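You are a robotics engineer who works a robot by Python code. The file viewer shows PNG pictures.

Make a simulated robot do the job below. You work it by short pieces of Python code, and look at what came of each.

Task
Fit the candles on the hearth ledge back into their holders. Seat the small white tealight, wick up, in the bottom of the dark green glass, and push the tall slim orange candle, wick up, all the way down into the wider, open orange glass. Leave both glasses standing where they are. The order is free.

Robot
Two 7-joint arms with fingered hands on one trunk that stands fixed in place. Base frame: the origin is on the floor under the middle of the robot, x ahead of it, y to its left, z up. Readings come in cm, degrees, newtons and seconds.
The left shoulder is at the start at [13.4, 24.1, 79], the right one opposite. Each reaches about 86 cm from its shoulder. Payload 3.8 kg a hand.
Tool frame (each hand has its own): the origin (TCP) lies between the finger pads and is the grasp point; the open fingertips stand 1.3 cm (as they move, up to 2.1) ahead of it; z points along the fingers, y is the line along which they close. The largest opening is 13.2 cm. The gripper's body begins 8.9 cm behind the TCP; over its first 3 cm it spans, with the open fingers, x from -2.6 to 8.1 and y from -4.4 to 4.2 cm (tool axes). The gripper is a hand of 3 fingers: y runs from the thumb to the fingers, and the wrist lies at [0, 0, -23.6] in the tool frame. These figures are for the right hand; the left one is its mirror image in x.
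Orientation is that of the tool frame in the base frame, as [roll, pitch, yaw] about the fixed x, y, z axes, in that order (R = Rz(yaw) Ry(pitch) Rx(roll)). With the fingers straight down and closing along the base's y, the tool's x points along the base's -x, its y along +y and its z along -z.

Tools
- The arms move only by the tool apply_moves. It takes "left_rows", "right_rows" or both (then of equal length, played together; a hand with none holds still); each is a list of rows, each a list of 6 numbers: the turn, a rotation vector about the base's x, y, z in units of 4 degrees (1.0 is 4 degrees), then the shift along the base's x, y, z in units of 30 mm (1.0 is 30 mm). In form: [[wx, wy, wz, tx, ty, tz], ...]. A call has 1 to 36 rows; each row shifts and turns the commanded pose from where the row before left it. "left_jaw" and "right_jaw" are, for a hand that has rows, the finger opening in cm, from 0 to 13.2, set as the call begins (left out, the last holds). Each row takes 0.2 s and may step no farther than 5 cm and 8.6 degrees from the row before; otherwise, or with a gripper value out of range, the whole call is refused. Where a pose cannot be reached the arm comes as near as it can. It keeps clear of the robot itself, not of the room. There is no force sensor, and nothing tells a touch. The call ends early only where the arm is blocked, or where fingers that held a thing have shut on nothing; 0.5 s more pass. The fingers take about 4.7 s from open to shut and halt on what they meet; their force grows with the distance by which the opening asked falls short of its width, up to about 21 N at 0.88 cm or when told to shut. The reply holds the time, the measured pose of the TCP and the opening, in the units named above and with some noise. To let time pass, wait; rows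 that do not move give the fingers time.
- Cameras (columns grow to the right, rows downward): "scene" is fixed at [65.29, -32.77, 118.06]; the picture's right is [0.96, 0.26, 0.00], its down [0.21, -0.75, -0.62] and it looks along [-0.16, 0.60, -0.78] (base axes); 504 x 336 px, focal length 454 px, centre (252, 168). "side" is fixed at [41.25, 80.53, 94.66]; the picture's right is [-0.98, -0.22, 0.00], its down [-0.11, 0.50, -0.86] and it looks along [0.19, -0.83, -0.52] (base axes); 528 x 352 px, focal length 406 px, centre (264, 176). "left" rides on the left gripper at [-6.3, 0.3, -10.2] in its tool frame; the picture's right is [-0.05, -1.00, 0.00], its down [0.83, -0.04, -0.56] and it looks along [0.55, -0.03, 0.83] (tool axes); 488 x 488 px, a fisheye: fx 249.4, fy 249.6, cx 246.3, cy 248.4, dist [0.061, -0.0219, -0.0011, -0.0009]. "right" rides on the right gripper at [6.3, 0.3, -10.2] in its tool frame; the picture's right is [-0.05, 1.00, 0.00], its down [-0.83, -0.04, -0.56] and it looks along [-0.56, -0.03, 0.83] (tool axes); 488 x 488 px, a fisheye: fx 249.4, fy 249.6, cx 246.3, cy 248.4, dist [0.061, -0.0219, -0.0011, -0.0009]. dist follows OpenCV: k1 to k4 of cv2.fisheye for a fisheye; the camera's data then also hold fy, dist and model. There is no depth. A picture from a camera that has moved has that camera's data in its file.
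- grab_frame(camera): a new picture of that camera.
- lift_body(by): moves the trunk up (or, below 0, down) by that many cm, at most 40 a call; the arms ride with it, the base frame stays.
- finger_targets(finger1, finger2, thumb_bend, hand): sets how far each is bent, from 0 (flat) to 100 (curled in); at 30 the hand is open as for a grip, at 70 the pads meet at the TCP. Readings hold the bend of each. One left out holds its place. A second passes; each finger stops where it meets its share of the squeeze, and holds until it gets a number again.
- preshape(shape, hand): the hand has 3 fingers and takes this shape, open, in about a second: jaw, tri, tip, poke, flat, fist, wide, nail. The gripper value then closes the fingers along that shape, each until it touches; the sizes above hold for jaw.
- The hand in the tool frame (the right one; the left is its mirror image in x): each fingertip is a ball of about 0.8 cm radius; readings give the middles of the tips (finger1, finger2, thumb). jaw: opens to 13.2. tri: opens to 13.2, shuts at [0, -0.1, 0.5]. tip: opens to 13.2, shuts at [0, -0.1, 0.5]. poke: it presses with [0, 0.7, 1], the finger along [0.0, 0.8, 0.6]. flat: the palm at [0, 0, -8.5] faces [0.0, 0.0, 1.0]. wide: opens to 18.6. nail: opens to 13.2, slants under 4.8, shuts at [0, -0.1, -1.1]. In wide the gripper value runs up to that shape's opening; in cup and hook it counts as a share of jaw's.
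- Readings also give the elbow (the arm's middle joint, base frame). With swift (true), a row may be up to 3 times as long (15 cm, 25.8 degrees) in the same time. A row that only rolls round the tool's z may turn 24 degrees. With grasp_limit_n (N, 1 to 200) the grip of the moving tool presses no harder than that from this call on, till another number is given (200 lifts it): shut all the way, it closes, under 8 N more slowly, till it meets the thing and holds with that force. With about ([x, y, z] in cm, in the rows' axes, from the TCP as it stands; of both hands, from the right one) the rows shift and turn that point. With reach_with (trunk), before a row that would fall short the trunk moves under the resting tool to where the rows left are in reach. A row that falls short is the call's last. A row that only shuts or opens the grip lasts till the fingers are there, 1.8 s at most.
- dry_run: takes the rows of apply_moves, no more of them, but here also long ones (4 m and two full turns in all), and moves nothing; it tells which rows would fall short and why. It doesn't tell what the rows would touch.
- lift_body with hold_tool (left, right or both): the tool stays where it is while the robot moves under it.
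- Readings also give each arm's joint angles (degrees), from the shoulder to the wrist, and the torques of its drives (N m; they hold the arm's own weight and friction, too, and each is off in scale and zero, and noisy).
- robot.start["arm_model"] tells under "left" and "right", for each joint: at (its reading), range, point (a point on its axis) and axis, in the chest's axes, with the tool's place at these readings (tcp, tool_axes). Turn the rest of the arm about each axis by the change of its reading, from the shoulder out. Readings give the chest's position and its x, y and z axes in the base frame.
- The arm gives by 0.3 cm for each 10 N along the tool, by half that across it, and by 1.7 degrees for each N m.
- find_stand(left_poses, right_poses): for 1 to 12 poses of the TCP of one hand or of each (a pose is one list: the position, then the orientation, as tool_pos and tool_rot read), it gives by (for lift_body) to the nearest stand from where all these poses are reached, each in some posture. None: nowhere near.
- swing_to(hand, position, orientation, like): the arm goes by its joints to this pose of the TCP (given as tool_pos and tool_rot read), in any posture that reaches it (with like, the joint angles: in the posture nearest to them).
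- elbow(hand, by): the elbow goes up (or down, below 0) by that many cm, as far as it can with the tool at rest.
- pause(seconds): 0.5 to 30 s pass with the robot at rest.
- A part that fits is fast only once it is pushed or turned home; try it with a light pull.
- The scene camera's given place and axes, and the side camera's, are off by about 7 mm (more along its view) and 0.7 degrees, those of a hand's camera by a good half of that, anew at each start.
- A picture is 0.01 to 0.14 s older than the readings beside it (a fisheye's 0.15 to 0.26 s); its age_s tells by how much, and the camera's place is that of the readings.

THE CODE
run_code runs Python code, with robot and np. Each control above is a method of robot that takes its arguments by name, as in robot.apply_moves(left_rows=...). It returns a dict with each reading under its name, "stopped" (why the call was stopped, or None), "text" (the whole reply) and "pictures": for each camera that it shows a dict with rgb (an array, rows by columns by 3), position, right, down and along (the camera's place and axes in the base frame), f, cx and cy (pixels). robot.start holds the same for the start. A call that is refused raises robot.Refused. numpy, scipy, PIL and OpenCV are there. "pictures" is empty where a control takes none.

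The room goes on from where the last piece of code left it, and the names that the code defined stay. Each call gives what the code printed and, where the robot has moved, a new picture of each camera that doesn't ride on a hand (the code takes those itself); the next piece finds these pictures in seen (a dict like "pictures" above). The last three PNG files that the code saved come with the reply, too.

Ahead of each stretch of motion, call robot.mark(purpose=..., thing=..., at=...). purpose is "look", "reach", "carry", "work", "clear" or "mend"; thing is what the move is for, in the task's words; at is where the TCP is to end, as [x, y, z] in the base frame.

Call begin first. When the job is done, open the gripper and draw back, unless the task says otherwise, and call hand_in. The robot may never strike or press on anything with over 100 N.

Request:
begin()

```text
The code runs in /workdir/runs/start0.
clock: 0.0
left_tool_pos: [40.61, 31.91, 68.84]
left_tool_rot: [179.9, -0.1, -180.0]
left_finger_gap: 13.2
left_shape: jaw
left_bend: [30.0, 30.0, 30.0]
left_fingertips: [[-1.15, 7.36, 0.57], [1.17, 7.44, 0.53], [-0.03, -7.42, 0.37]]
left_joint angles: [51.8, 101.2, 19.4, 130.7, -67.8, 104.9, -32.1]
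left_joint torques: [4.67, 9.28, 5.06, -1.28, -0.21, -0.08, -0.01]
left_elbow: [23.0, 54.57, 84.15]
right_tool_pos: [55.13, -9.83, 64.57]
right_tool_rot: [-180.0, -0.1, -180.0]
right_finger_gap: 13.16
right_shape: jaw
right_bend: [30.0, 30.0, 30.0]
right_fingertips: [[1.2, 7.39, 0.52], [-1.11, 7.4, 0.57], [0.0, -7.53, 0.42]]
right_joint angles: [114.1, 51.0, -44.1, 103.5, 85.1, -115.2, -15.8]
right_joint torques: [14.86, 3.71, 6.66, 1.33, 0.2, -0.02, -0.08]
right_elbow: [44.88, -35.11, 76.06]
trunk travel left (down, up): [-11.0, 37.1]
chest position: [10.35, 0.06, 80.86]
chest axes: [[0.7205, -0.0001, -0.6934], [0.0002, 1.0, 0.0], [0.6934, -0.0001, 0.7205]]
at 0 s; pictures: scene, side
```

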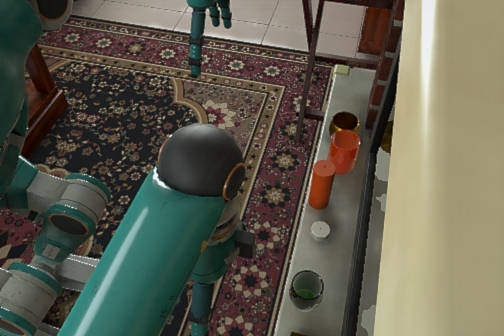

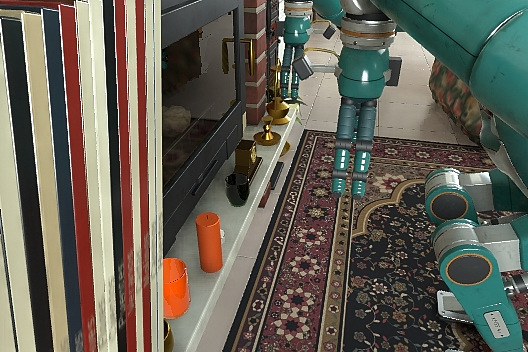

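```python
from PIL import Image
import cv2
S=robot.start
print(S.keys())
P=S['pictures']
for k,v in P.items(): print(k,{a:b for a,b in v.items() if a!='rgb'})
print(S['arm_model'])
def crop(p,box,sc,name):
    im=Image.fromarray(np.asarray(p['rgb']).astype(np.uint8)).crop(box)
    im=im.resize((im.width*sc,im.height*sc),Image.BICUBIC); im.save(name)
crop(P['scene'],(260,90,400,336),5,'a.png')
crop(P['side'],(140,110,320,352),5,'b.png')
L=robot.grab_frame(camera='left');R=robot.grab_frame(camera='right')
print(L['text'])
L=L['pictures']['left'];R=R['pictures']['right']
print({a:b for a,b in L.items() if a!='rgb'})
Image.fromarray(np.hstack([L['rgb'],R['rgb']])).resize((1952,976),Image.BICUBIC).save('c.png')
```

```text
dict_keys(['stopped', 'text', 'clock', 'left_tool_pos', 'left_tool_rot', 'left_finger_gap', 'left_shape', 'left_bend', 'left_fingertips', 'left_joint angles', 'left_joint torques', 'left_elbow', 'right_tool_pos', 'right_tool_rot', 'right_finger_gap', 'right_shape', 'right_bend', 'right_fingertips', 'right_joint angles', 'right_joint torques', 'right_elbow', 'trunk travel left (down, up)', 'chest position', 'chest axes', 'pictures', 'arm_model'])
scene {'position': array([ 65.29, -32.77, 118.06]), 'right': array([0.965 , 0.2624, 0.    ]), 'down': array([ 0.2051, -0.7542, -0.6238]), 'along': array([-0.1637,  0.602 , -0.7816]), 'f': 454.5, 'cx': 252.0, 'cy': 168.0, 'age_s': 0.039}
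right {'position': array([48.76, -9.51, 74.73]), 'right': array([ 5.340e-02,  9.985e-01, -9.000e-04]), 'down': array([ 0.8298, -0.0438,  0.5563]), 'along': array([ 0.5554, -0.0304, -0.831 ]), 'f': 249.4, 'cx': 246.3, 'cy': 248.4, 'fy': 249.6, 'dist': array([ 0.061 , -0.0219, -0.0011, -0.0009]), 'model': 'fisheye', 'age_s': 0.228}
left {'position': array([46.89, 32.3 , 79.11]), 'right': array([ 5.220e-02, -9.987e-01,  8.000e-04]), 'down': array([-0.8303, -0.043 ,  0.5557]), 'along': array([-0.5548, -0.0296, -0.8314]), 'f': 249.4, 'cx': 246.3, 'cy': 248.4, 'fy': 249.6, 'dist': array([ 0.061 , -0.0219, -0.0011, -0.0009]), 'model': 'fisheye', 'age_s': 0.203}
side {'position': array([41.25, 80.53, 94.66]), 'right': array([-0.9756, -0.2196,  0.    ]), 'down': array([-0.1136,  0.5047, -0.8558]), 'along': array([ 0.1879, -0.8349, -0.5173]), 'f': 406.0, 'cx': 264.0, 'cy': 176.0, 'age_s': 0.048}
{'left': {'at': [51.76, 101.18, 19.4, 130.68, -67.76, 104.88, -32.14], 'range': [[-66.0, 170.0], [-23.0, 147.0], [-147.0, 147.0], [2.0, 144.0], [-164.0, 164.0], [-115.0, 115.0], [-172.0, 172.0]], 'point': [[2.0, 17.39, 0.0], [3.6, 24.06, 0.74], [4.4, 33.44, 2.99], [7.21, 54.58, 10.92], [9.86, 48.49, 18.36], [13.75, 31.92, 29.32], [17.56, 31.93, 25.35]], 'axis': [[0.0, -0.9553, -0.2955], [0.619, -0.2321, 0.7503], [-0.0823, -0.9692, -0.2319], [0.9424, 0.0001, -0.3346], [-0.1923, 0.8184, -0.5415], [0.6101, 0.5319, 0.5872], [-0.6934, 0.0, 0.7205]], 'slides': [False, False, False, False, False, False, False], 'tcp': [30.14, 31.93, 12.29], 'tool_axes': [[-0.7205, 0.0001, -0.6934], [0.0001, 1.0, 0.0001], [0.6934, 0.0, -0.7205]]}, 'right': {'at': [114.11, 51.03, -44.08, 103.45, 85.08, -115.17, -15.77], 'range': [[-66.0, 170.0], [-23.0, 147.0], [-147.0, 147.0], [2.0, 144.0], [-164.0, 164.0], [-115.0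, 115.0], [-172.0, 172.0]], 'point': [[2.0, -17.39, 0.0], [3.86, -23.44, 2.74], [11.19, -27.62, 7.47], [28.48, -35.02, 20.3], [29.58, -27.42, 26.66], [27.2, -9.79, 36.3], [31.01, -9.79, 32.34]], 'axis': [[0.0, -0.9553, 0.2955], [0.4085, -0.2697, -0.872], [0.7581, -0.4318, 0.4887], [-0.6494, -0.4306, 0.6268], [-0.1178, 0.8712, 0.4765], [0.6929, -0.2716, 0.6679], [0.6939, -0.0004, -0.7201]], 'slides': [False, False, False, False, False, False, False], 'tcp': [43.6, -9.8, 19.28], 'tool_axes': [[-0.7201, -0.0001, -0.6939], [0.0003, 1.0, -0.0004], [0.6939, -0.0004, -0.7201]]}}
taken
{'position': array([46.89, 32.3 , 79.11]), 'right': array([ 5.220e-02, -9.987e-01,  8.000e-04]), 'down': array([-0.8303, -0.043 ,  0.5557]), 'along': array([-0.5548, -0.0296, -0.8314]), 'f': 249.4, 'cx': 246.3, 'cy': 248.4, 'fy': 249.6, 'dist': array([ 0.061 , -0.0219, -0.0011, -0.0009]), 'model': 'fisheye', 'age_s': 0.203}
at 0 s; pictures: a.png, b.png, c.png
```

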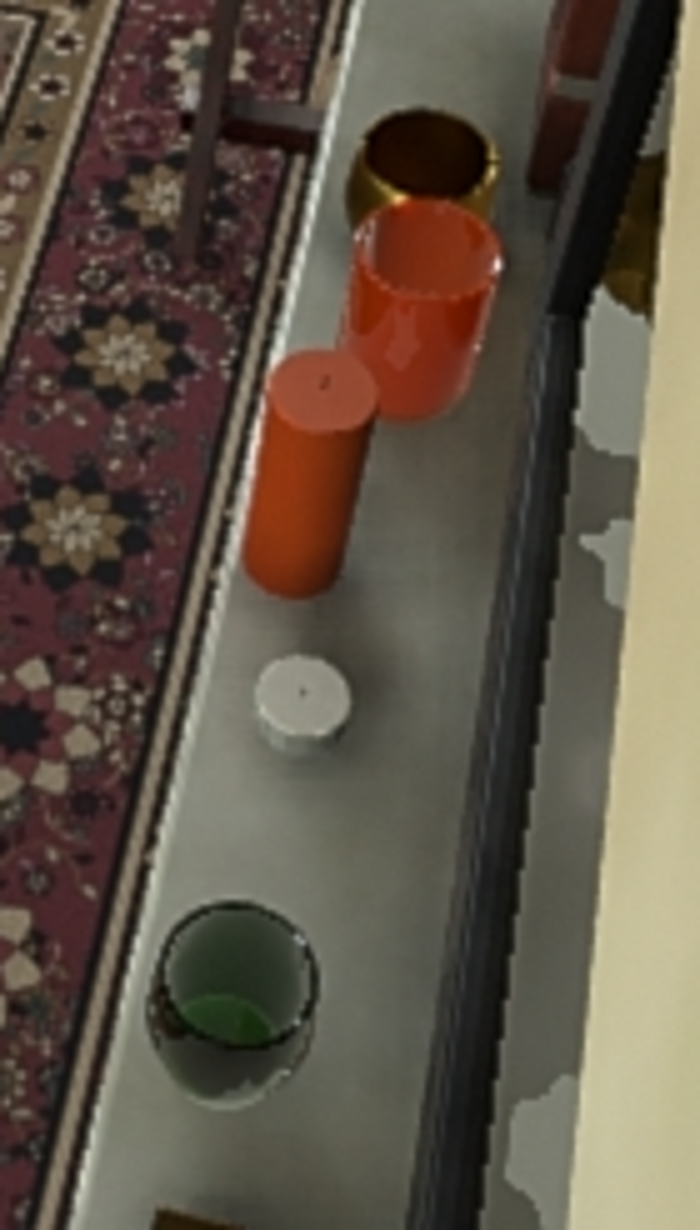

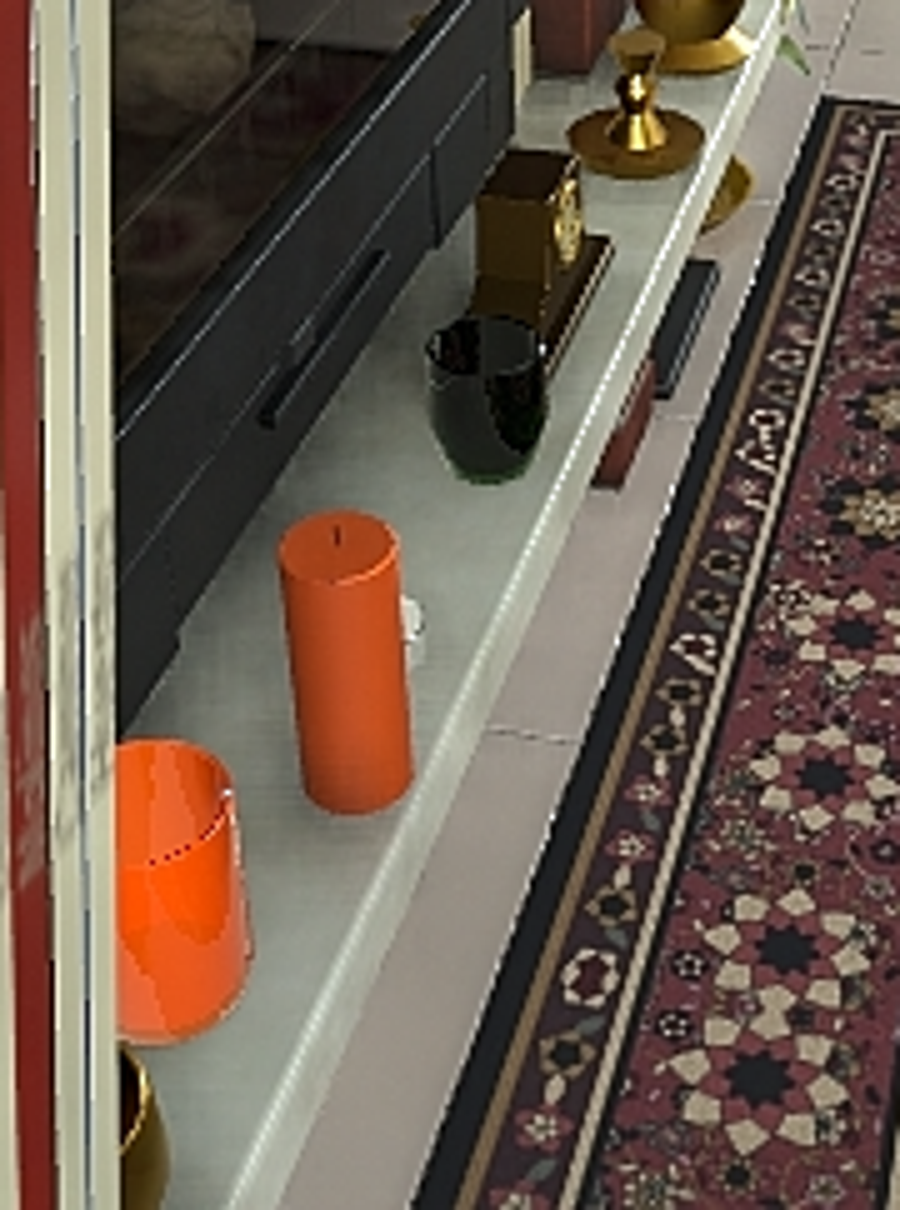

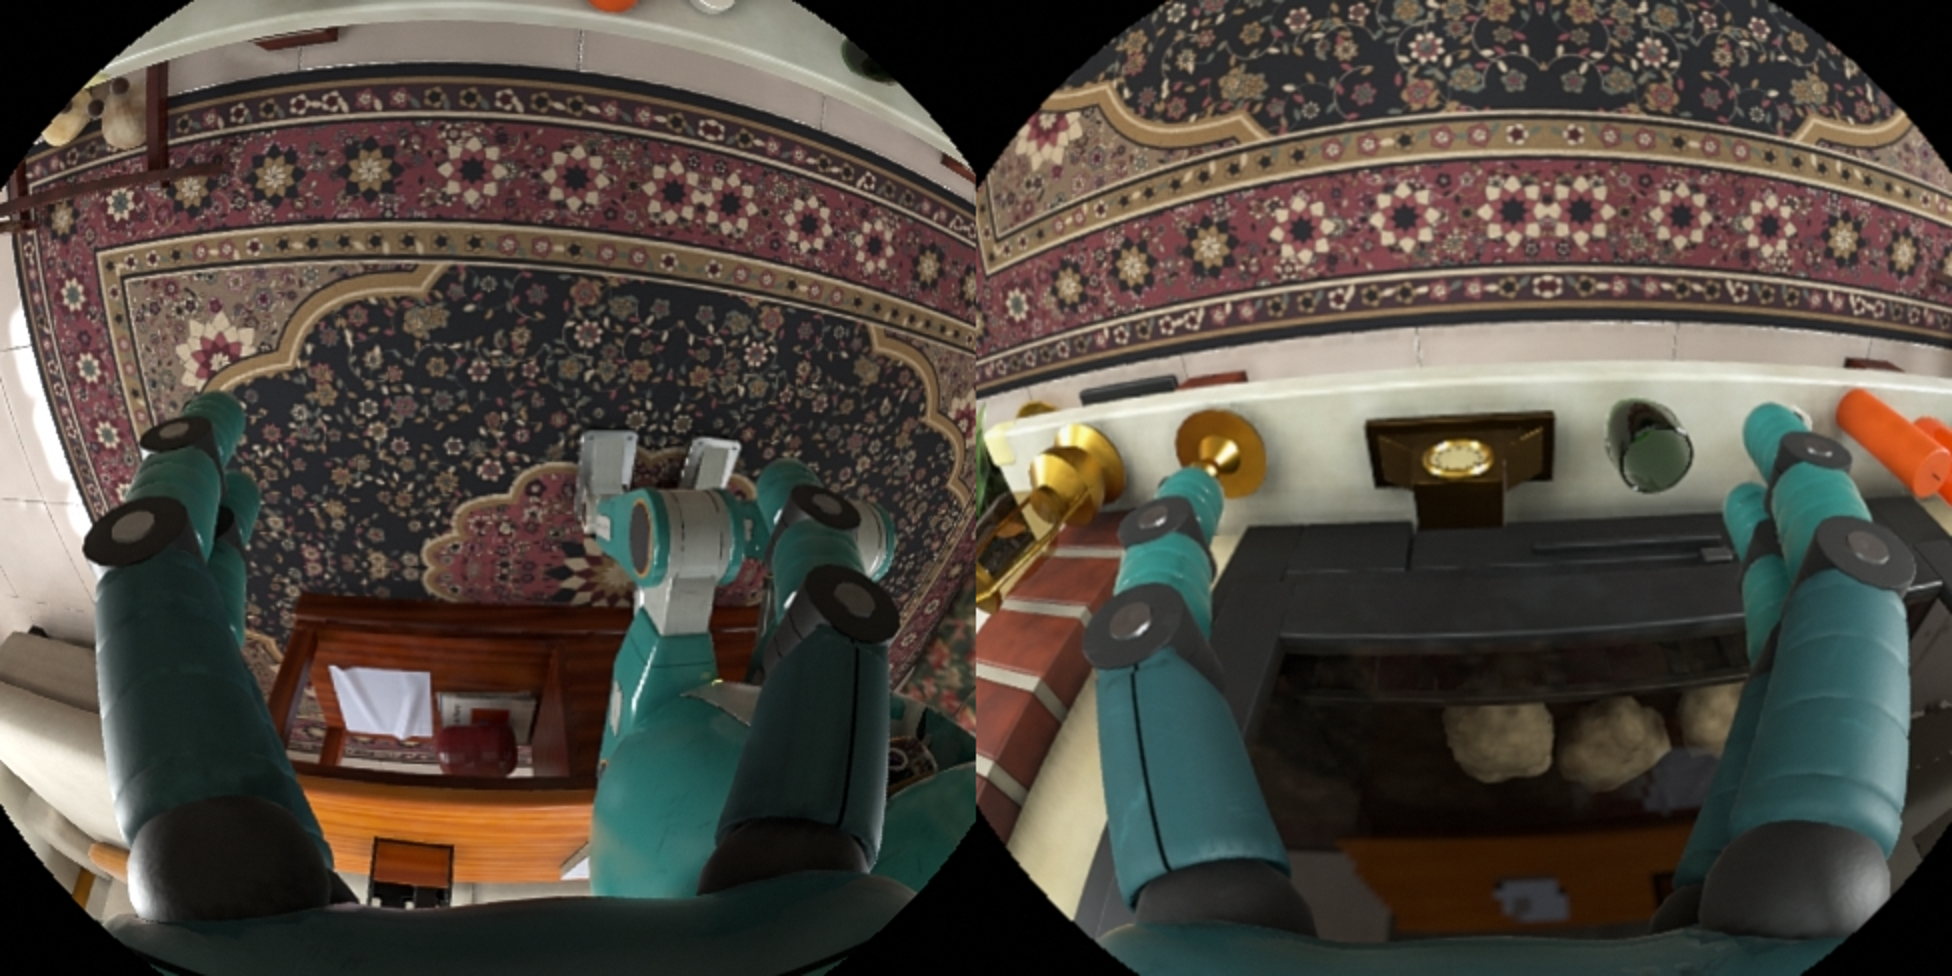

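```python
def ray(p,u,v):
    if p.get('model')=='fisheye':
        x=(u-0.5-p['cx'])/p['f'];y=(v-0.5-p['cy'])/p['fy']
        td=np.hypot(x,y);t=td;k=p['dist']
        for _ in range(30): t=td/(1+k[0]*t**2+k[1]*t**4+k[2]*t**6+k[3]*t**8)
        d=np.array([np.sin(t)*x/td,np.sin(t)*y/td,np.cos(t)])
    else: d=np.array([(u-p['cx'])/p['f'],(v-p['cy'])/p['f'],1])
    d=d[0]*p['right']+d[1]*p['down']+d[2]*p['along']
    return np.array(p['position']),d/np.linalg.norm(d)
def proj(p,X):
    X=np.atleast_2d(X)-p['position']
    x=X@p['right'];y=X@p['down'];z=X@p['along']
    if p.get('model')=='fisheye':
        r=np.hypot(x,y);t=np.arctan2(r,z);k=p['dist']
        td=t*(1+k[0]*t**2+k[1]*t**4+k[2]*t**6+k[3]*t**8)
        return np.stack([p['cx']+.5+p['f']*td*x/r,p['cy']+.5+p['fy']*td*y/r],1)
    return np.stack([p['cx']+p['f']*x/z,p['cy']+p['f']*y/z],1)
def tri(*obs):
    A=np.zeros((3,3));b=np.zeros(3);rs=[ray(*o) for o in obs]
    for o,d in rs:
        M=np.eye(3)-np.outer(d,d);A+=M;b+=M@o
    X=np.linalg.solve(A,b)
    return X.round(2),[round(float(np.linalg.norm(np.cross(X-o,d))),2) for o,d in rs]
def onz(p,u,v,z):
    o,d=ray(p,u,v);return (o+d*(z-o[2])/d[2]).round(2)
sc=P['scene'];sd=P['side'];R0=R;L0=L
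a=lambda x,y:(sc,260+x/5,90+y/5)
b=lambda x,y:(sd,140+x/5,110+y/5)
r=lambda x,y:(R0,(x-976)/2,y/2)
l=lambda x,y:(L0,x/2,y/2)
print('candle top',tri(a(323,390),b(338,547)),tri(a(323,390),b(338,547),r(1932,476)))
print('green rim',tri(a(239,974),b(485,346)),tri(a(239,974),b(485,346),r(1656,460)))
print('orange rim',tri(a(428,248),b(155,803)))
print('tealight',tri(a(303,696),b(378,620)))
print('candle bottom',tri(a(293,560),b(360,778)))
crop(R0,(290,170,488,290),7,'c.png')
crop(sc,(300,105,370,250),9,'a.png')
crop(sc,(280,260,340,320),14,'b.png')
```

```text
candle top (array([64.53, 24.19, 48.96]), [0.09, 0.09]) (array([64.59, 24.51, 49.65]), [0.73, 0.38, 0.89])
green rim (array([65.72,  1.77, 44.09]), [0.16, 0.16]) (array([65.8 ,  2.24, 44.56]), [0.59, 0.43, 0.76])
orange rim (array([67.39, 35.34, 46.1 ]), [0.06, 0.06])
tealight (array([66.22, 16.52, 39.09]), [0.06, 0.06])
candle bottom (array([64.6 , 24.12, 37.38]), [0.01, 0.01])
at 0 s; pictures: c.png, a.png, b.png
```

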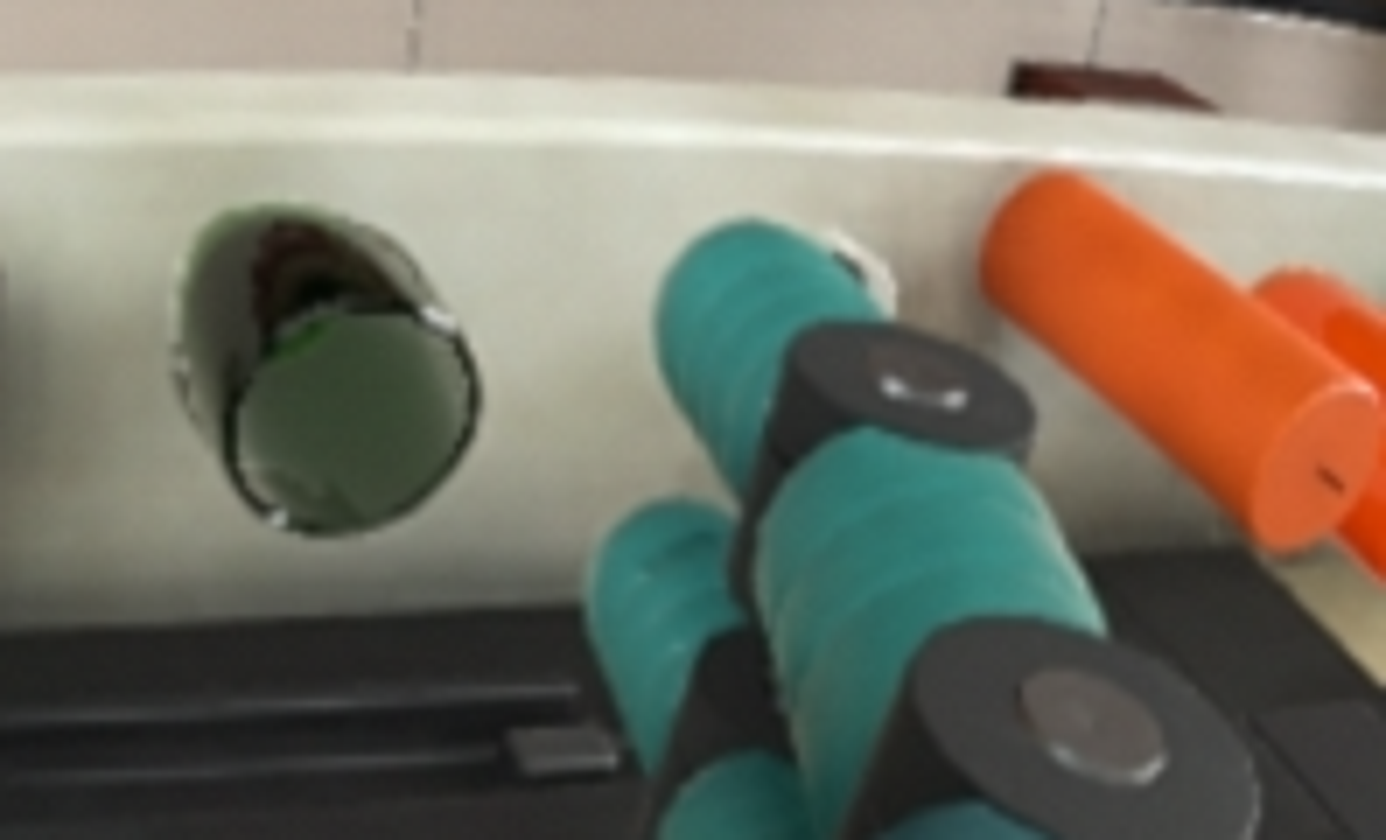

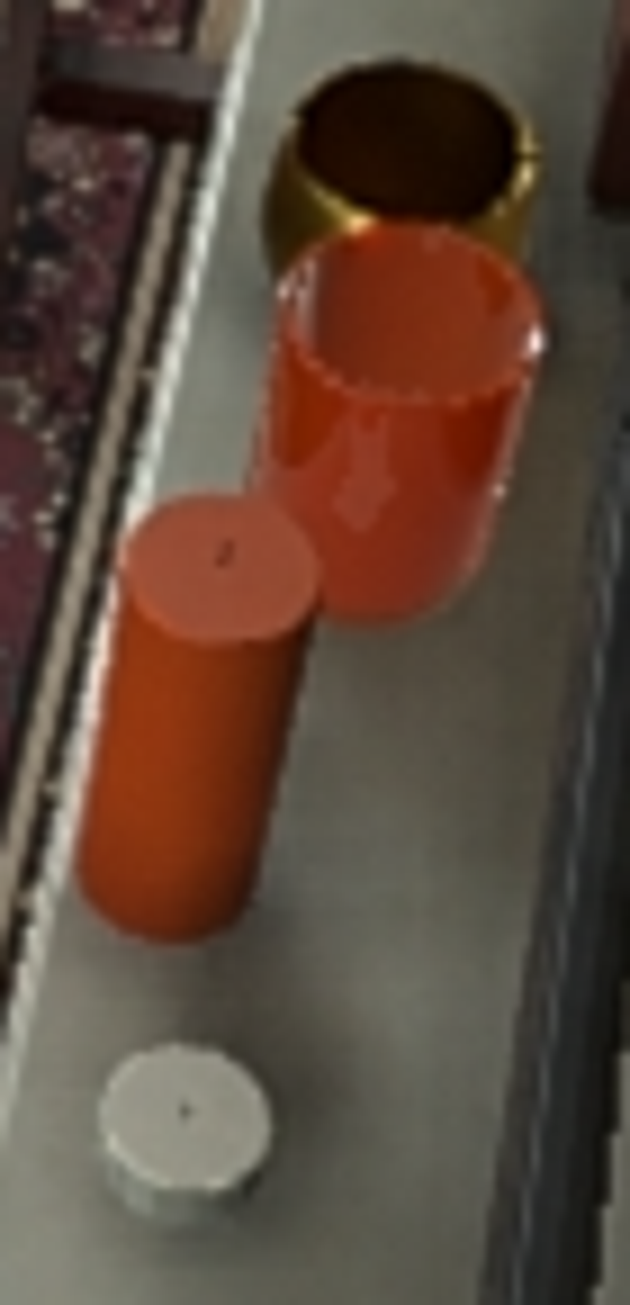

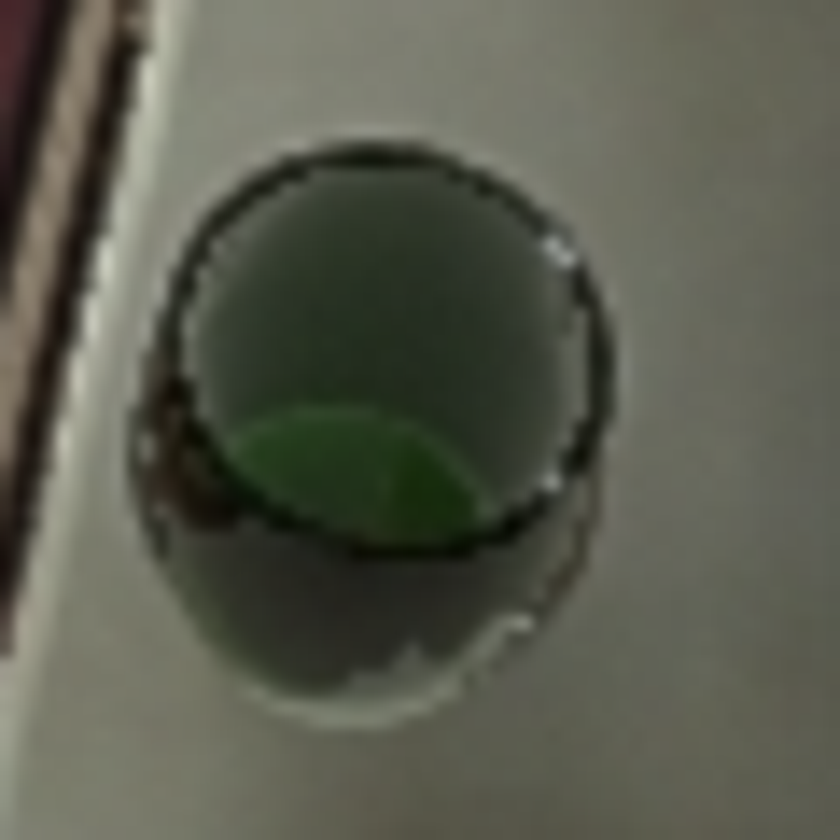

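```python
for uv in [(405,20),(390,170),(376,330),(428,50),(425,110),(372,155),(356,300),(345,330),(368,125),(378,60),(390,10)]:
    print(uv,[onz(sc,*uv,z)[:2] for z in (37.4,60,80,90,100,110)])
print('edge',onz(*a(180,700),37.4),onz(*a(340,50),37.4),onz(*b(440,740),37.4),onz(*b(700,180),37.4))
print('wall R',onz(*r(1248,527),37.6),onz(*r(1700,511),37.6),onz(*r(1890,496),37.6))
print('wall side',onz(*b(130,730),37.4),onz(*b(510,135),37.4))
crop(sd,(130,0,400,240),5,'a.png')
crop(sc,(252,0,504,336),4,'b.png')
crop(R0,(0,0,488,488),3,'c.png')
```

```text
(405, 20) [array([78.45, 97.73]), array([74.76, 61.17]), array([71.5 , 28.81]), array([69.87, 12.63]), array([68.24, -3.55]), array([ 66.6 , -19.73])]
(390, 170) [array([78.68, 36.99]), array([74.93, 17.44]), array([71.61,  0.15]), array([69.95, -8.5 ]), array([ 68.29, -17.15]), array([ 66.63, -25.8 ])]
(376, 330) [array([79.16, -0.25]), array([75.28, -9.36]), array([ 71.84, -17.43]), array([ 70.12, -21.46]), array([ 68.4 , -25.49]), array([ 66.68, -29.52])]
(428, 50) [array([85.69, 84.31]), array([79.98, 51.5 ]), array([74.92, 22.47]), array([72.39,  7.96]), array([69.86, -6.56]), array([ 67.33, -21.07])]
(425, 110) [array([85.68, 58.94]), array([79.97, 33.24]), array([74.91, 10.5 ]), array([72.38, -0.87]), array([ 69.86, -12.24]), array([ 67.33, -23.61])]
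(372, 155) [array([74.29, 40.4 ]), array([71.77, 19.9 ]), array([69.54,  1.76]), array([68.42, -7.31]), array([ 67.31, -16.39]), array([ 66.19, -25.46])]
(356, 300) [array([75.07,  4.34]), array([72.33, -6.05]), array([ 69.9 , -15.26]), array([ 68.69, -19.86]), array([ 67.48, -24.46]), array([ 66.27, -29.06])]
(345, 330) [array([73.88, -1.69]), array([ 71.47, -10.4 ]), array([ 69.34, -18.1 ]), array([ 68.28, -21.96]), array([ 67.21, -25.81]), array([ 66.15, -29.66])]
(368, 125) [array([72.34, 49.87]), array([70.37, 26.72]), array([68.62,  6.22]), array([67.74, -4.02]), array([ 66.87, -14.27]), array([ 65.99, -24.51])]
(378, 60) [array([72.31, 75.98]), array([70.34, 45.51]), array([68.6 , 18.55]), array([67.73,  5.06]), array([66.86, -8.42]), array([ 65.99, -21.9 ])]
(390, 10) [array([ 73.57, 102.04]), array([71.25, 64.27]), array([69.2 , 30.84]), array([68.17, 14.13]), array([67.14, -2.59]), array([ 66.12, -19.3 ])]
edge [61.35 16.05 37.4 ] [61.42 56.15 37.4 ] [62.11 21.33 37.4 ] [ 61.16 -30.55  37.4 ]
wall R [ 75.89 -32.97  37.6 ] [76.29 11.38 37.6 ] [75.84 36.56 37.6 ]
wall side [74.73 23.56 37.4 ] [ 74.37 -34.16  37.4 ]
at 0 s; pictures: a.png, b.png, c.png
```

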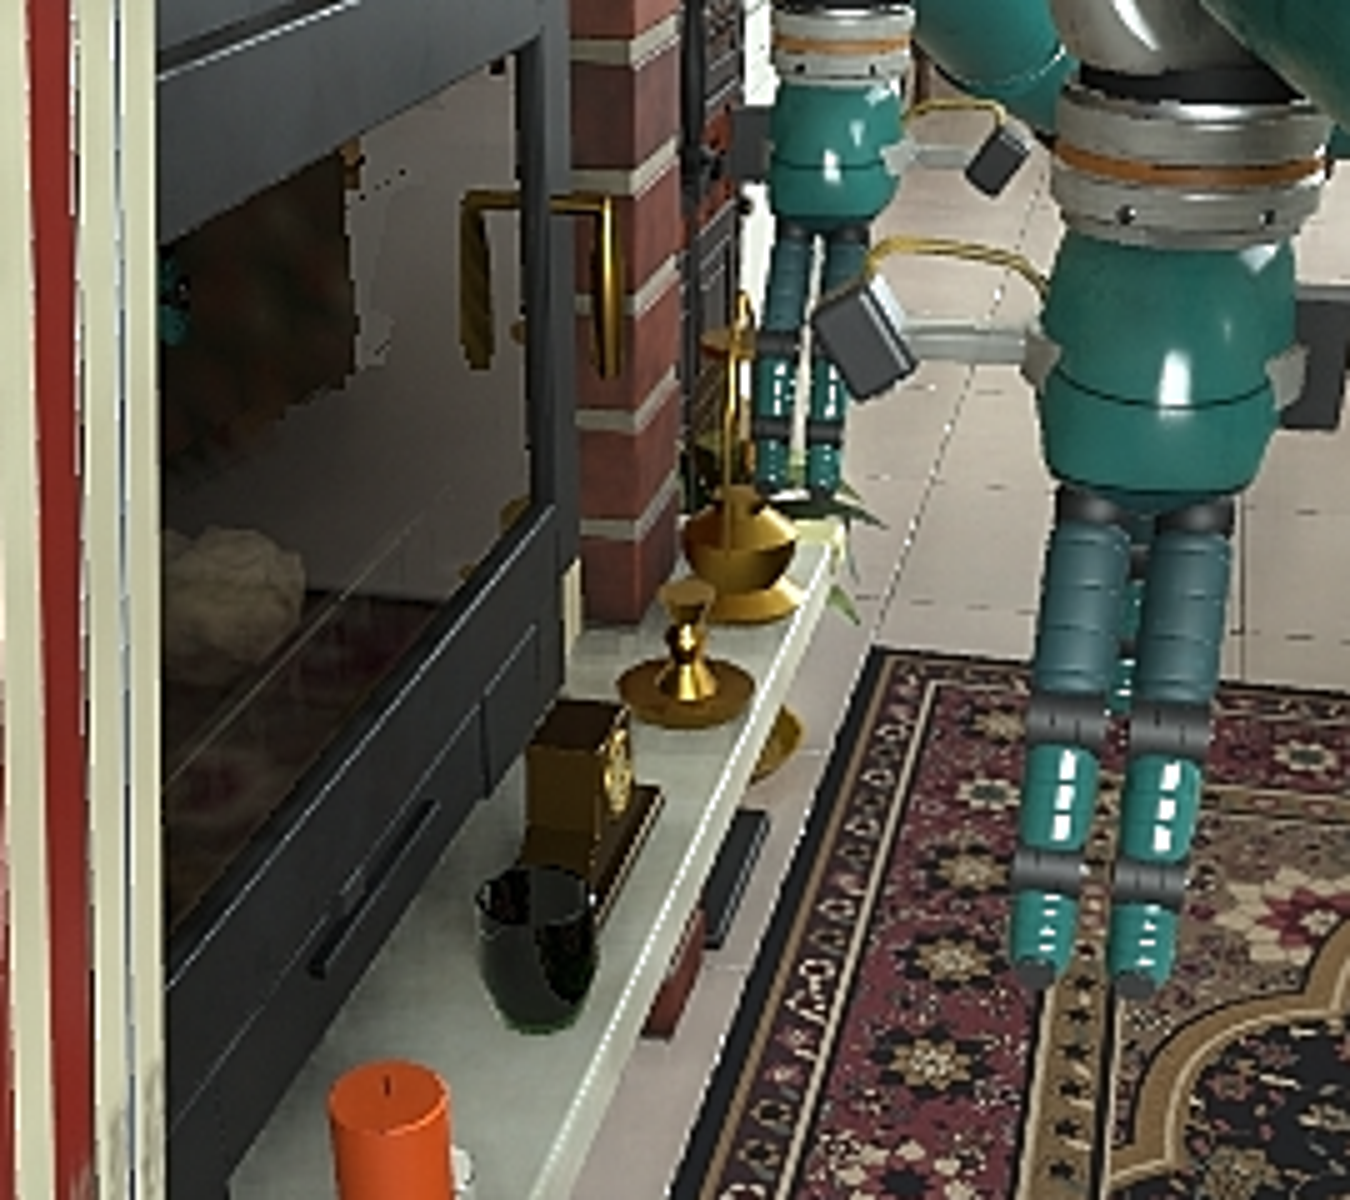

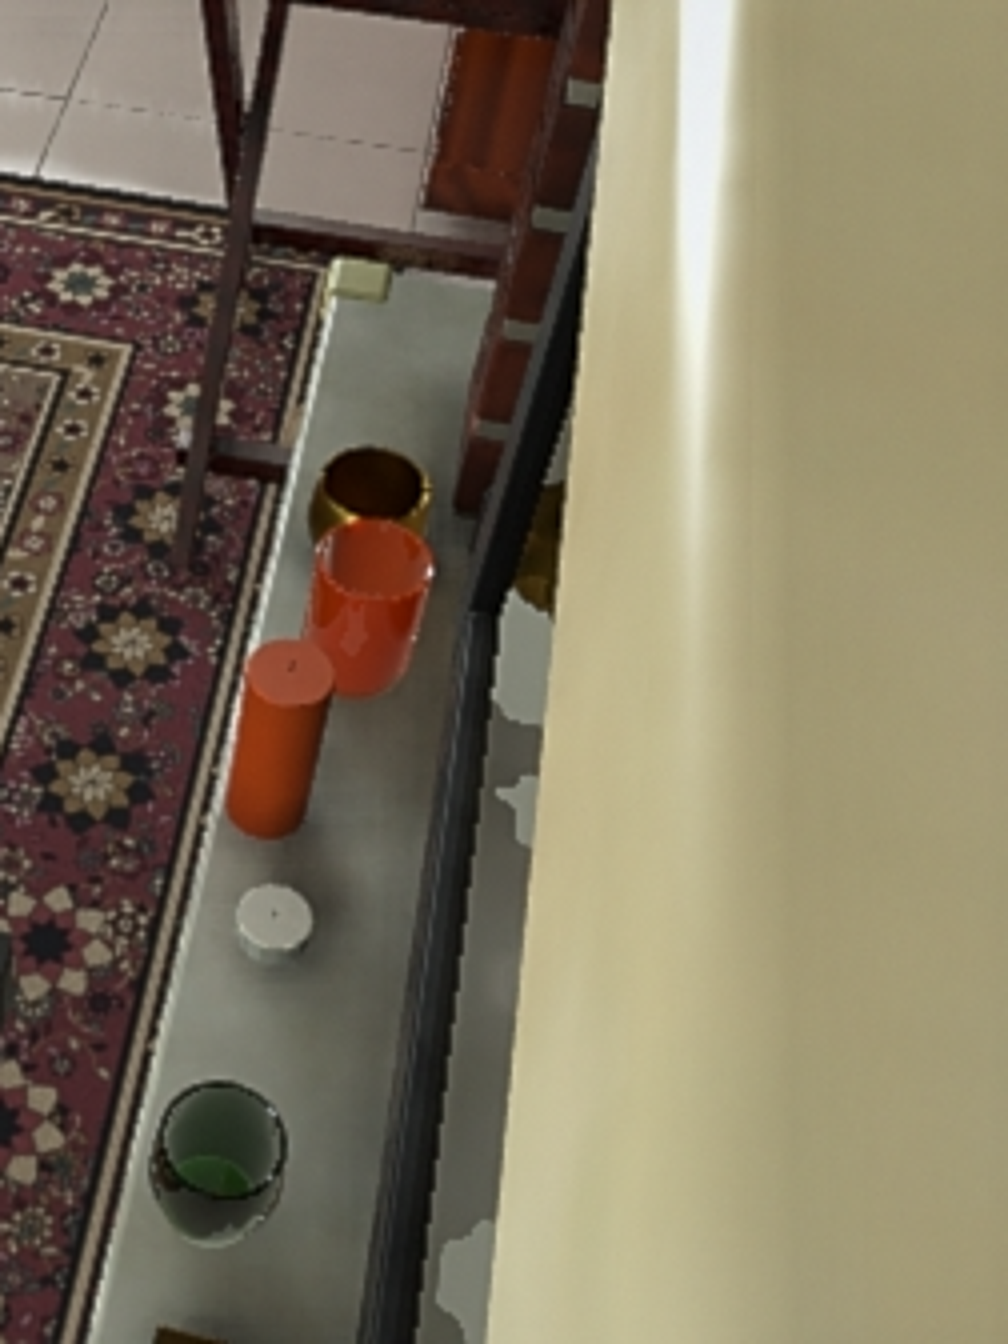

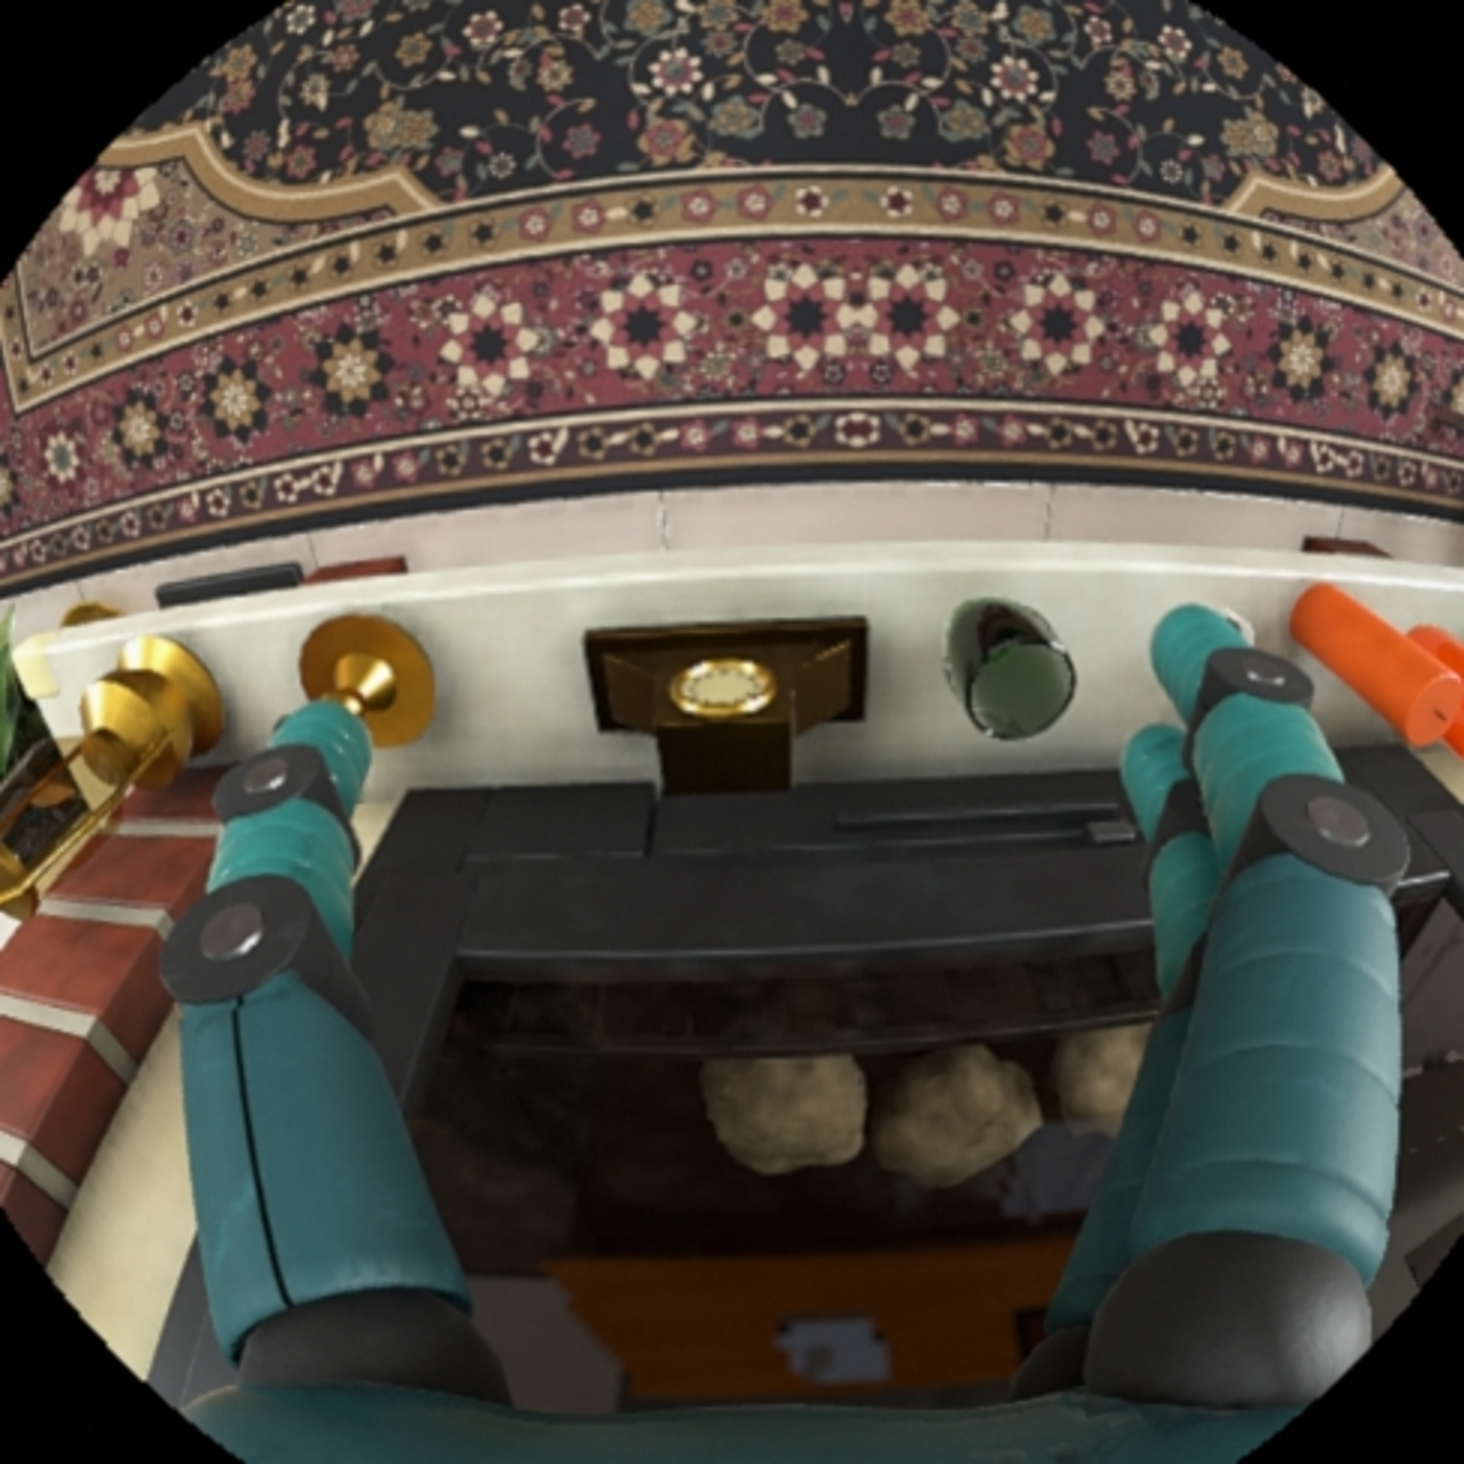

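```python
from scipy.spatial.transform import Rotation as Rot, Slerp
s5=lambda x,y:(sd,130+x/5,y/5)
r3=lambda x,y:(R0,x/3,y/3)
print('door corner',tri(s5(552,508),r3(458,955)))
print('bar ends',tri(s5(432,803),r3(838,828)),tri(s5(318,968),r3(1120,812)))
print('lever',tri(s5(352,885),r3(1110,832)))
print('panel',tri(s5(483,698),r3(648,856)))
print('bottom',tri(s5(563,690),r3(410,790)))
def Rm(rpy): return Rot.from_euler('xyz',rpy,degrees=True)
Rr=Rm(S['right_tool_rot']);pr=np.array(S['right_tool_pos'])
def toolpt(p,u,v,Rt,pt,x):
    o,d=ray(p,u,v);o=Rt.inv().apply(o-pt);d=Rt.inv().apply(d);return (o+d*(x-o[0])/d[0]).round(2)
print('f1 joints',toolpt(*r3(1338,818),Rr,pr,2.25),toolpt(*r3(1266,672),Rr,pr,2.1),toolpt(*r3(1195,648),Rr,pr,1.2))
print('thumb joints',toolpt(*r3(232,930),Rr,pr,1.05),toolpt(*r3(266,774),Rr,pr,.9),toolpt(*r3(325,745),Rr,pr,0))
def rows_path(p0,R0_,wps,step=3.0,rstep=7.0,ease=True,n=None):
    # wps: list of (pos,Rot); smooth spline through them, eased
    from scipy.interpolate import PchipInterpolator
    Ps=[np.array(p0,float)]+[np.array(w[0],float) for w in wps];Rs=[R0_]+[w[1] for w in wps]
    d=[max(np.linalg.norm(Ps[i+1]-Ps[i])/step,np.degrees((Rs[i+1]*Rs[i].inv()).magnitude())/rstep,1e-3) for i in range(len(wps))]
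    t=np.r_[0,np.cumsum(d)]
    f=PchipInterpolator(t,np.array(Ps));sl=Slerp(t,Rot.concatenate(Rs))
    if n is None: n=int(np.ceil(t[-1]))+(1 if ease and t[-1]>1.5 else 0)
    w=np.ones(n)
    if ease and n>=3: w[0]=w[-1]=0.5
    s=np.clip(np.r_[0,np.cumsum(w)]/w.sum()*t[-1],0,t[-1])
    pp=f(s);rr=sl(s)
    rows=[list(np.degrees((rr[i+1]*rr[i].inv()).as_rotvec())/4)+list((pp[i+1]-pp[i])/3) for i in range(n)]
    return [[float(x) for x in q] for q in rows],pp,rr
Rdown=Rm([180,0,180])
def ori(tilt,yaw): return Rot.from_euler('y',-tilt,degrees=True)*Rot.from_euler('z',yaw,degrees=True)*Rdown
print(ori(25,0).as_matrix().round(2))
cp=np.array(S['left_tool_pos']);cR=Rm(S['left_tool_rot'])
def dry(wps):
    p=cp;R_=cR;rows=[]
    for q,Q in wps:
        rows.append([float(x) for x in list(np.degrees((Q*R_.inv()).as_rotvec())/4)+list((np.array(q)-p)/3)]);p=np.array(q);R_=Q
    print(robot.dry_run(left_rows=rows)['text'])
dry([([62,24,58],ori(25,0)),([64.2,24.2,49],ori(25,0)),([64.2,24.2,60],ori(25,0)),([67,35.3,60],ori(25,0)),([67,35.3,49.5],ori(25,0)),([65,35.3,55],ori(25,0)),([64,22,52],ori(10,90)),([66.2,16.5,46],ori(0,135)),([66.2,16.5,40],ori(0,135)),([66.2,16.5,49],ori(0,135)),([65.7,2,49],ori(0,135)),([65.7,2,46],ori(0,135))])
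for sg in (1,-1):
  dry([([50,28,63],ori(12,sg*90)),([62,24,58],ori(20,180)),([64.2,24.2,49],ori(20,180)),([64.2,24.2,60],ori(20,180)),([67,35.3,60],ori(20,180)),([67,35.3,49.5],ori(20,180)),([65,35.3,55],ori(20,180)),([66.2,16.5,46],ori(0,180)),([66.2,16.5,40],ori(0,180)),([66.2,16.5,49],ori(0,180)),([65.7,2,49],ori(0,180)),([65.7,2,46],ori(0,180))])
```

```text
door corner (array([ 71.52, -22.61,  54.52]), [0.6, 0.6])
bar ends (array([73.6 , -5.74, 44.56]), [0.57, 0.57]) (array([73.65, 10.12, 44.65]), [0.54, 0.54])
lever (array([72.48,  7.9 , 47.73]), [0.4, 0.4])
panel (array([ 73.85, -15.59,  45.85]), [0.59, 0.59])
bottom (array([ 74.04, -31.68,  38.81]), [0.76, 0.76])
f1 joints [ 2.25  5.87 -5.67] [ 2.1   7.09 -2.53] [ 1.2   7.57 -0.08]
thumb joints [ 1.05 -5.65 -5.41] [ 0.9  -7.1  -2.14] [ 0.   -7.48  0.01]
[[-0.91  0.    0.42]
 [ 0.    1.    0.  ]
 [-0.42  0.   -0.91]]
left hand would fall short: row 7, 8, 9, 10, 11, 12 (row 7: joint 2 at its end (1 is at the shoulder); short by 0.9 cm and 5.0 degrees; another posture of the arm reaches the last pose; with reach_with the robot looks for a place from which the rows are in reach)
left fingertips at the last pose, as now bent (base frame): [[59.6, -2.4, 45.6], [61.3, -4.1, 45.6], [71.0, 7.3, 45.7]]
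left hand would fall short: row 8, 9, 10, 11, 12 (row 8: joint 2 at its end (1 is at the shoulder); short by 10.1 cm and 10.0 degrees; another posture of the arm reaches the last pose; with reach_with the robot looks for a place from which the rows are in reach)
left fingertips at the last pose, as now bent (base frame): [[64.4, -5.4, 45.6], [66.8, -5.4, 45.6], [65.7, 9.5, 45.7]]
left hand would fall short: row 2, 3, 4, 5, 6, 7, 8, 9, 10, 11, 12 (row 2: joint 7 at its end (1 is at the shoulder); short by 5.3 cm and 36.0 degrees; another posture of the arm reaches the last pose; with reach_with the robot looks for a place from which the rows are in reach)
left fingertips at the last pose, as now bent (base frame): [[64.4, -5.4, 45.6], [66.8, -5.4, 45.6], [65.7, 9.5, 45.7]]
at 0 s; pictures: scene, side
```

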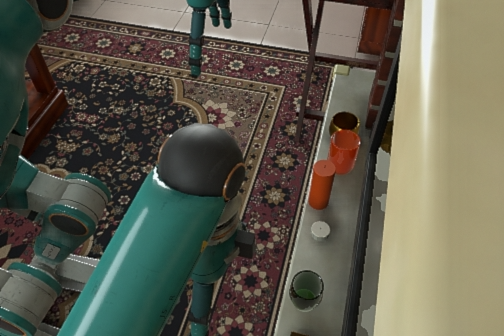

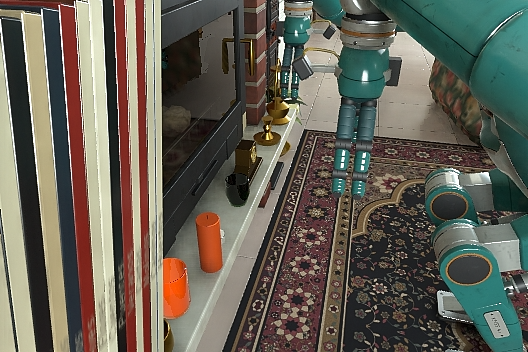

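```python
def dry(wps,hand='left',st=None):
    st=st or S
    p=np.array(st[hand+'_tool_pos']);R_=Rm(st[hand+'_tool_rot']);rows=[]
    for q,Q in wps:
        rows.append([float(x) for x in list(np.degrees((Q*R_.inv()).as_rotvec())/4)+list((np.array(q)-p)/3)]);p=np.array(q);R_=Q
    print(robot.dry_run(**{hand+'_rows':rows})['text'])
def pose(p,Q): return [float(x) for x in list(p)+list(Q.as_euler('xyz',degrees=True))]
for t in (0,10,20):
    w=[([66.2,16.5,46],ori(t,0)),([66.2,16.5,40],ori(t,0)),([66.2,16.5,49],ori(t,0)),([65.7,2,49],ori(t,0)),([65.7,2,46],ori(t,0))]
    dry(w,'right')
    print(robot.find_stand(right_poses=[pose(*x) for x in w])['text'])
for yaw in (-90,-135,135,180):
    w=[([66.2,16.5,46],ori(0,yaw)),([66.2,16.5,40],ori(0,yaw)),([66.2,16.5,49],ori(0,yaw)),([65.7,2,49],ori(0,yaw)),([65.7,2,46],ori(0,yaw))]
    print(yaw,robot.find_stand(left_poses=[pose(*x) for x in w])['text'])
    dry([([62,24,58],ori(25,0)),([67,35.3,49.5],ori(25,0)),([64,22,54],ori(12,yaw/2))]+w)
```

```text
right hand would fall short: row 1, 2, 3 (row 1: the arm is stretched; short by 4.3 cm and 0.0 degrees; another posture of the arm reaches the last pose; with reach_with the robot looks for a place from which the rows are in reach)
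right fingertips at the last pose, as now bent (base frame): [[64.5, 9.4, 45.5], [66.9, 9.4, 45.5], [65.7, -5.5, 45.6]]
by: None
right hand would fall short: row 1, 2, 3 (row 1: the arm is stretched; short by 0.6 cm and 0.0 degrees; another posture of the arm reaches the last pose; with reach_with the robot looks for a place from which the rows are in reach)
right fingertips at the last pose, as now bent (base frame): [[64.6, 9.4, 45.3], [66.9, 9.4, 45.8], [65.8, -5.5, 45.7]]
by: None
every row is in reach
right fingertips at the last pose, as now bent (base frame): [[64.7, 9.4, 45.2], [67.0, 9.4, 46.0], [65.8, -5.5, 45.7]]
by: -10.0
-90 by: -10.0
left hand would fall short: row 4, 5, 6, 7, 8 (row 4: joint 2 at its end (1 is at the shoulder); short by 9.5 cm and 45.0 degrees; another posture of the arm reaches the last pose; with reach_with the robot looks for a place from which the rows are in reach)
left fingertips at the last pose, as now bent (base frame): [[73.1, 0.8, 45.6], [73.1, 3.2, 45.6], [58.2, 2.0, 45.7]]
-135 by: -10.0
left hand would fall short: row 4, 5, 6, 7, 8 (row 4: joint 2 at its end (1 is at the shoulder); short by 9.6 cm and 66.0 degrees; another posture of the arm reaches the last pose; with reach_with the robot looks for a place from which the rows are in reach)
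left fingertips at the last pose, as now bent (base frame): [[70.0, -4.1, 45.6], [71.7, -2.4, 45.6], [60.3, 7.3, 45.7]]
135 by: -10.0
left hand would fall short: row 4, 5, 6, 7, 8 (row 4: joint 2 at its end (1 is at the shoulder); short by 9.6 cm and 66.0 degrees; another posture of the arm reaches the last pose; with reach_with the robot looks for a place from which the rows are in reach)
left fingertips at the last pose, as now bent (base frame): [[59.6, -2.4, 45.6], [61.3, -4.1, 45.6], [71.0, 7.3, 45.7]]
180 by: -10.0
left hand would fall short: row 4, 5, 6, 7, 8 (row 4: joint 2 at its end (1 is at the shoulder); short by 9.6 cm and 86.0 degrees; another posture of the arm reaches the last pose; with reach_with the robot looks for a place from which the rows are in reach)
left fingertips at the last pose, as now bent (base frame): [[64.4, -5.4, 45.6], [66.8, -5.4, 45.6], [65.7, 9.5, 45.7]]
at 0 s; pictures: scene, side
```

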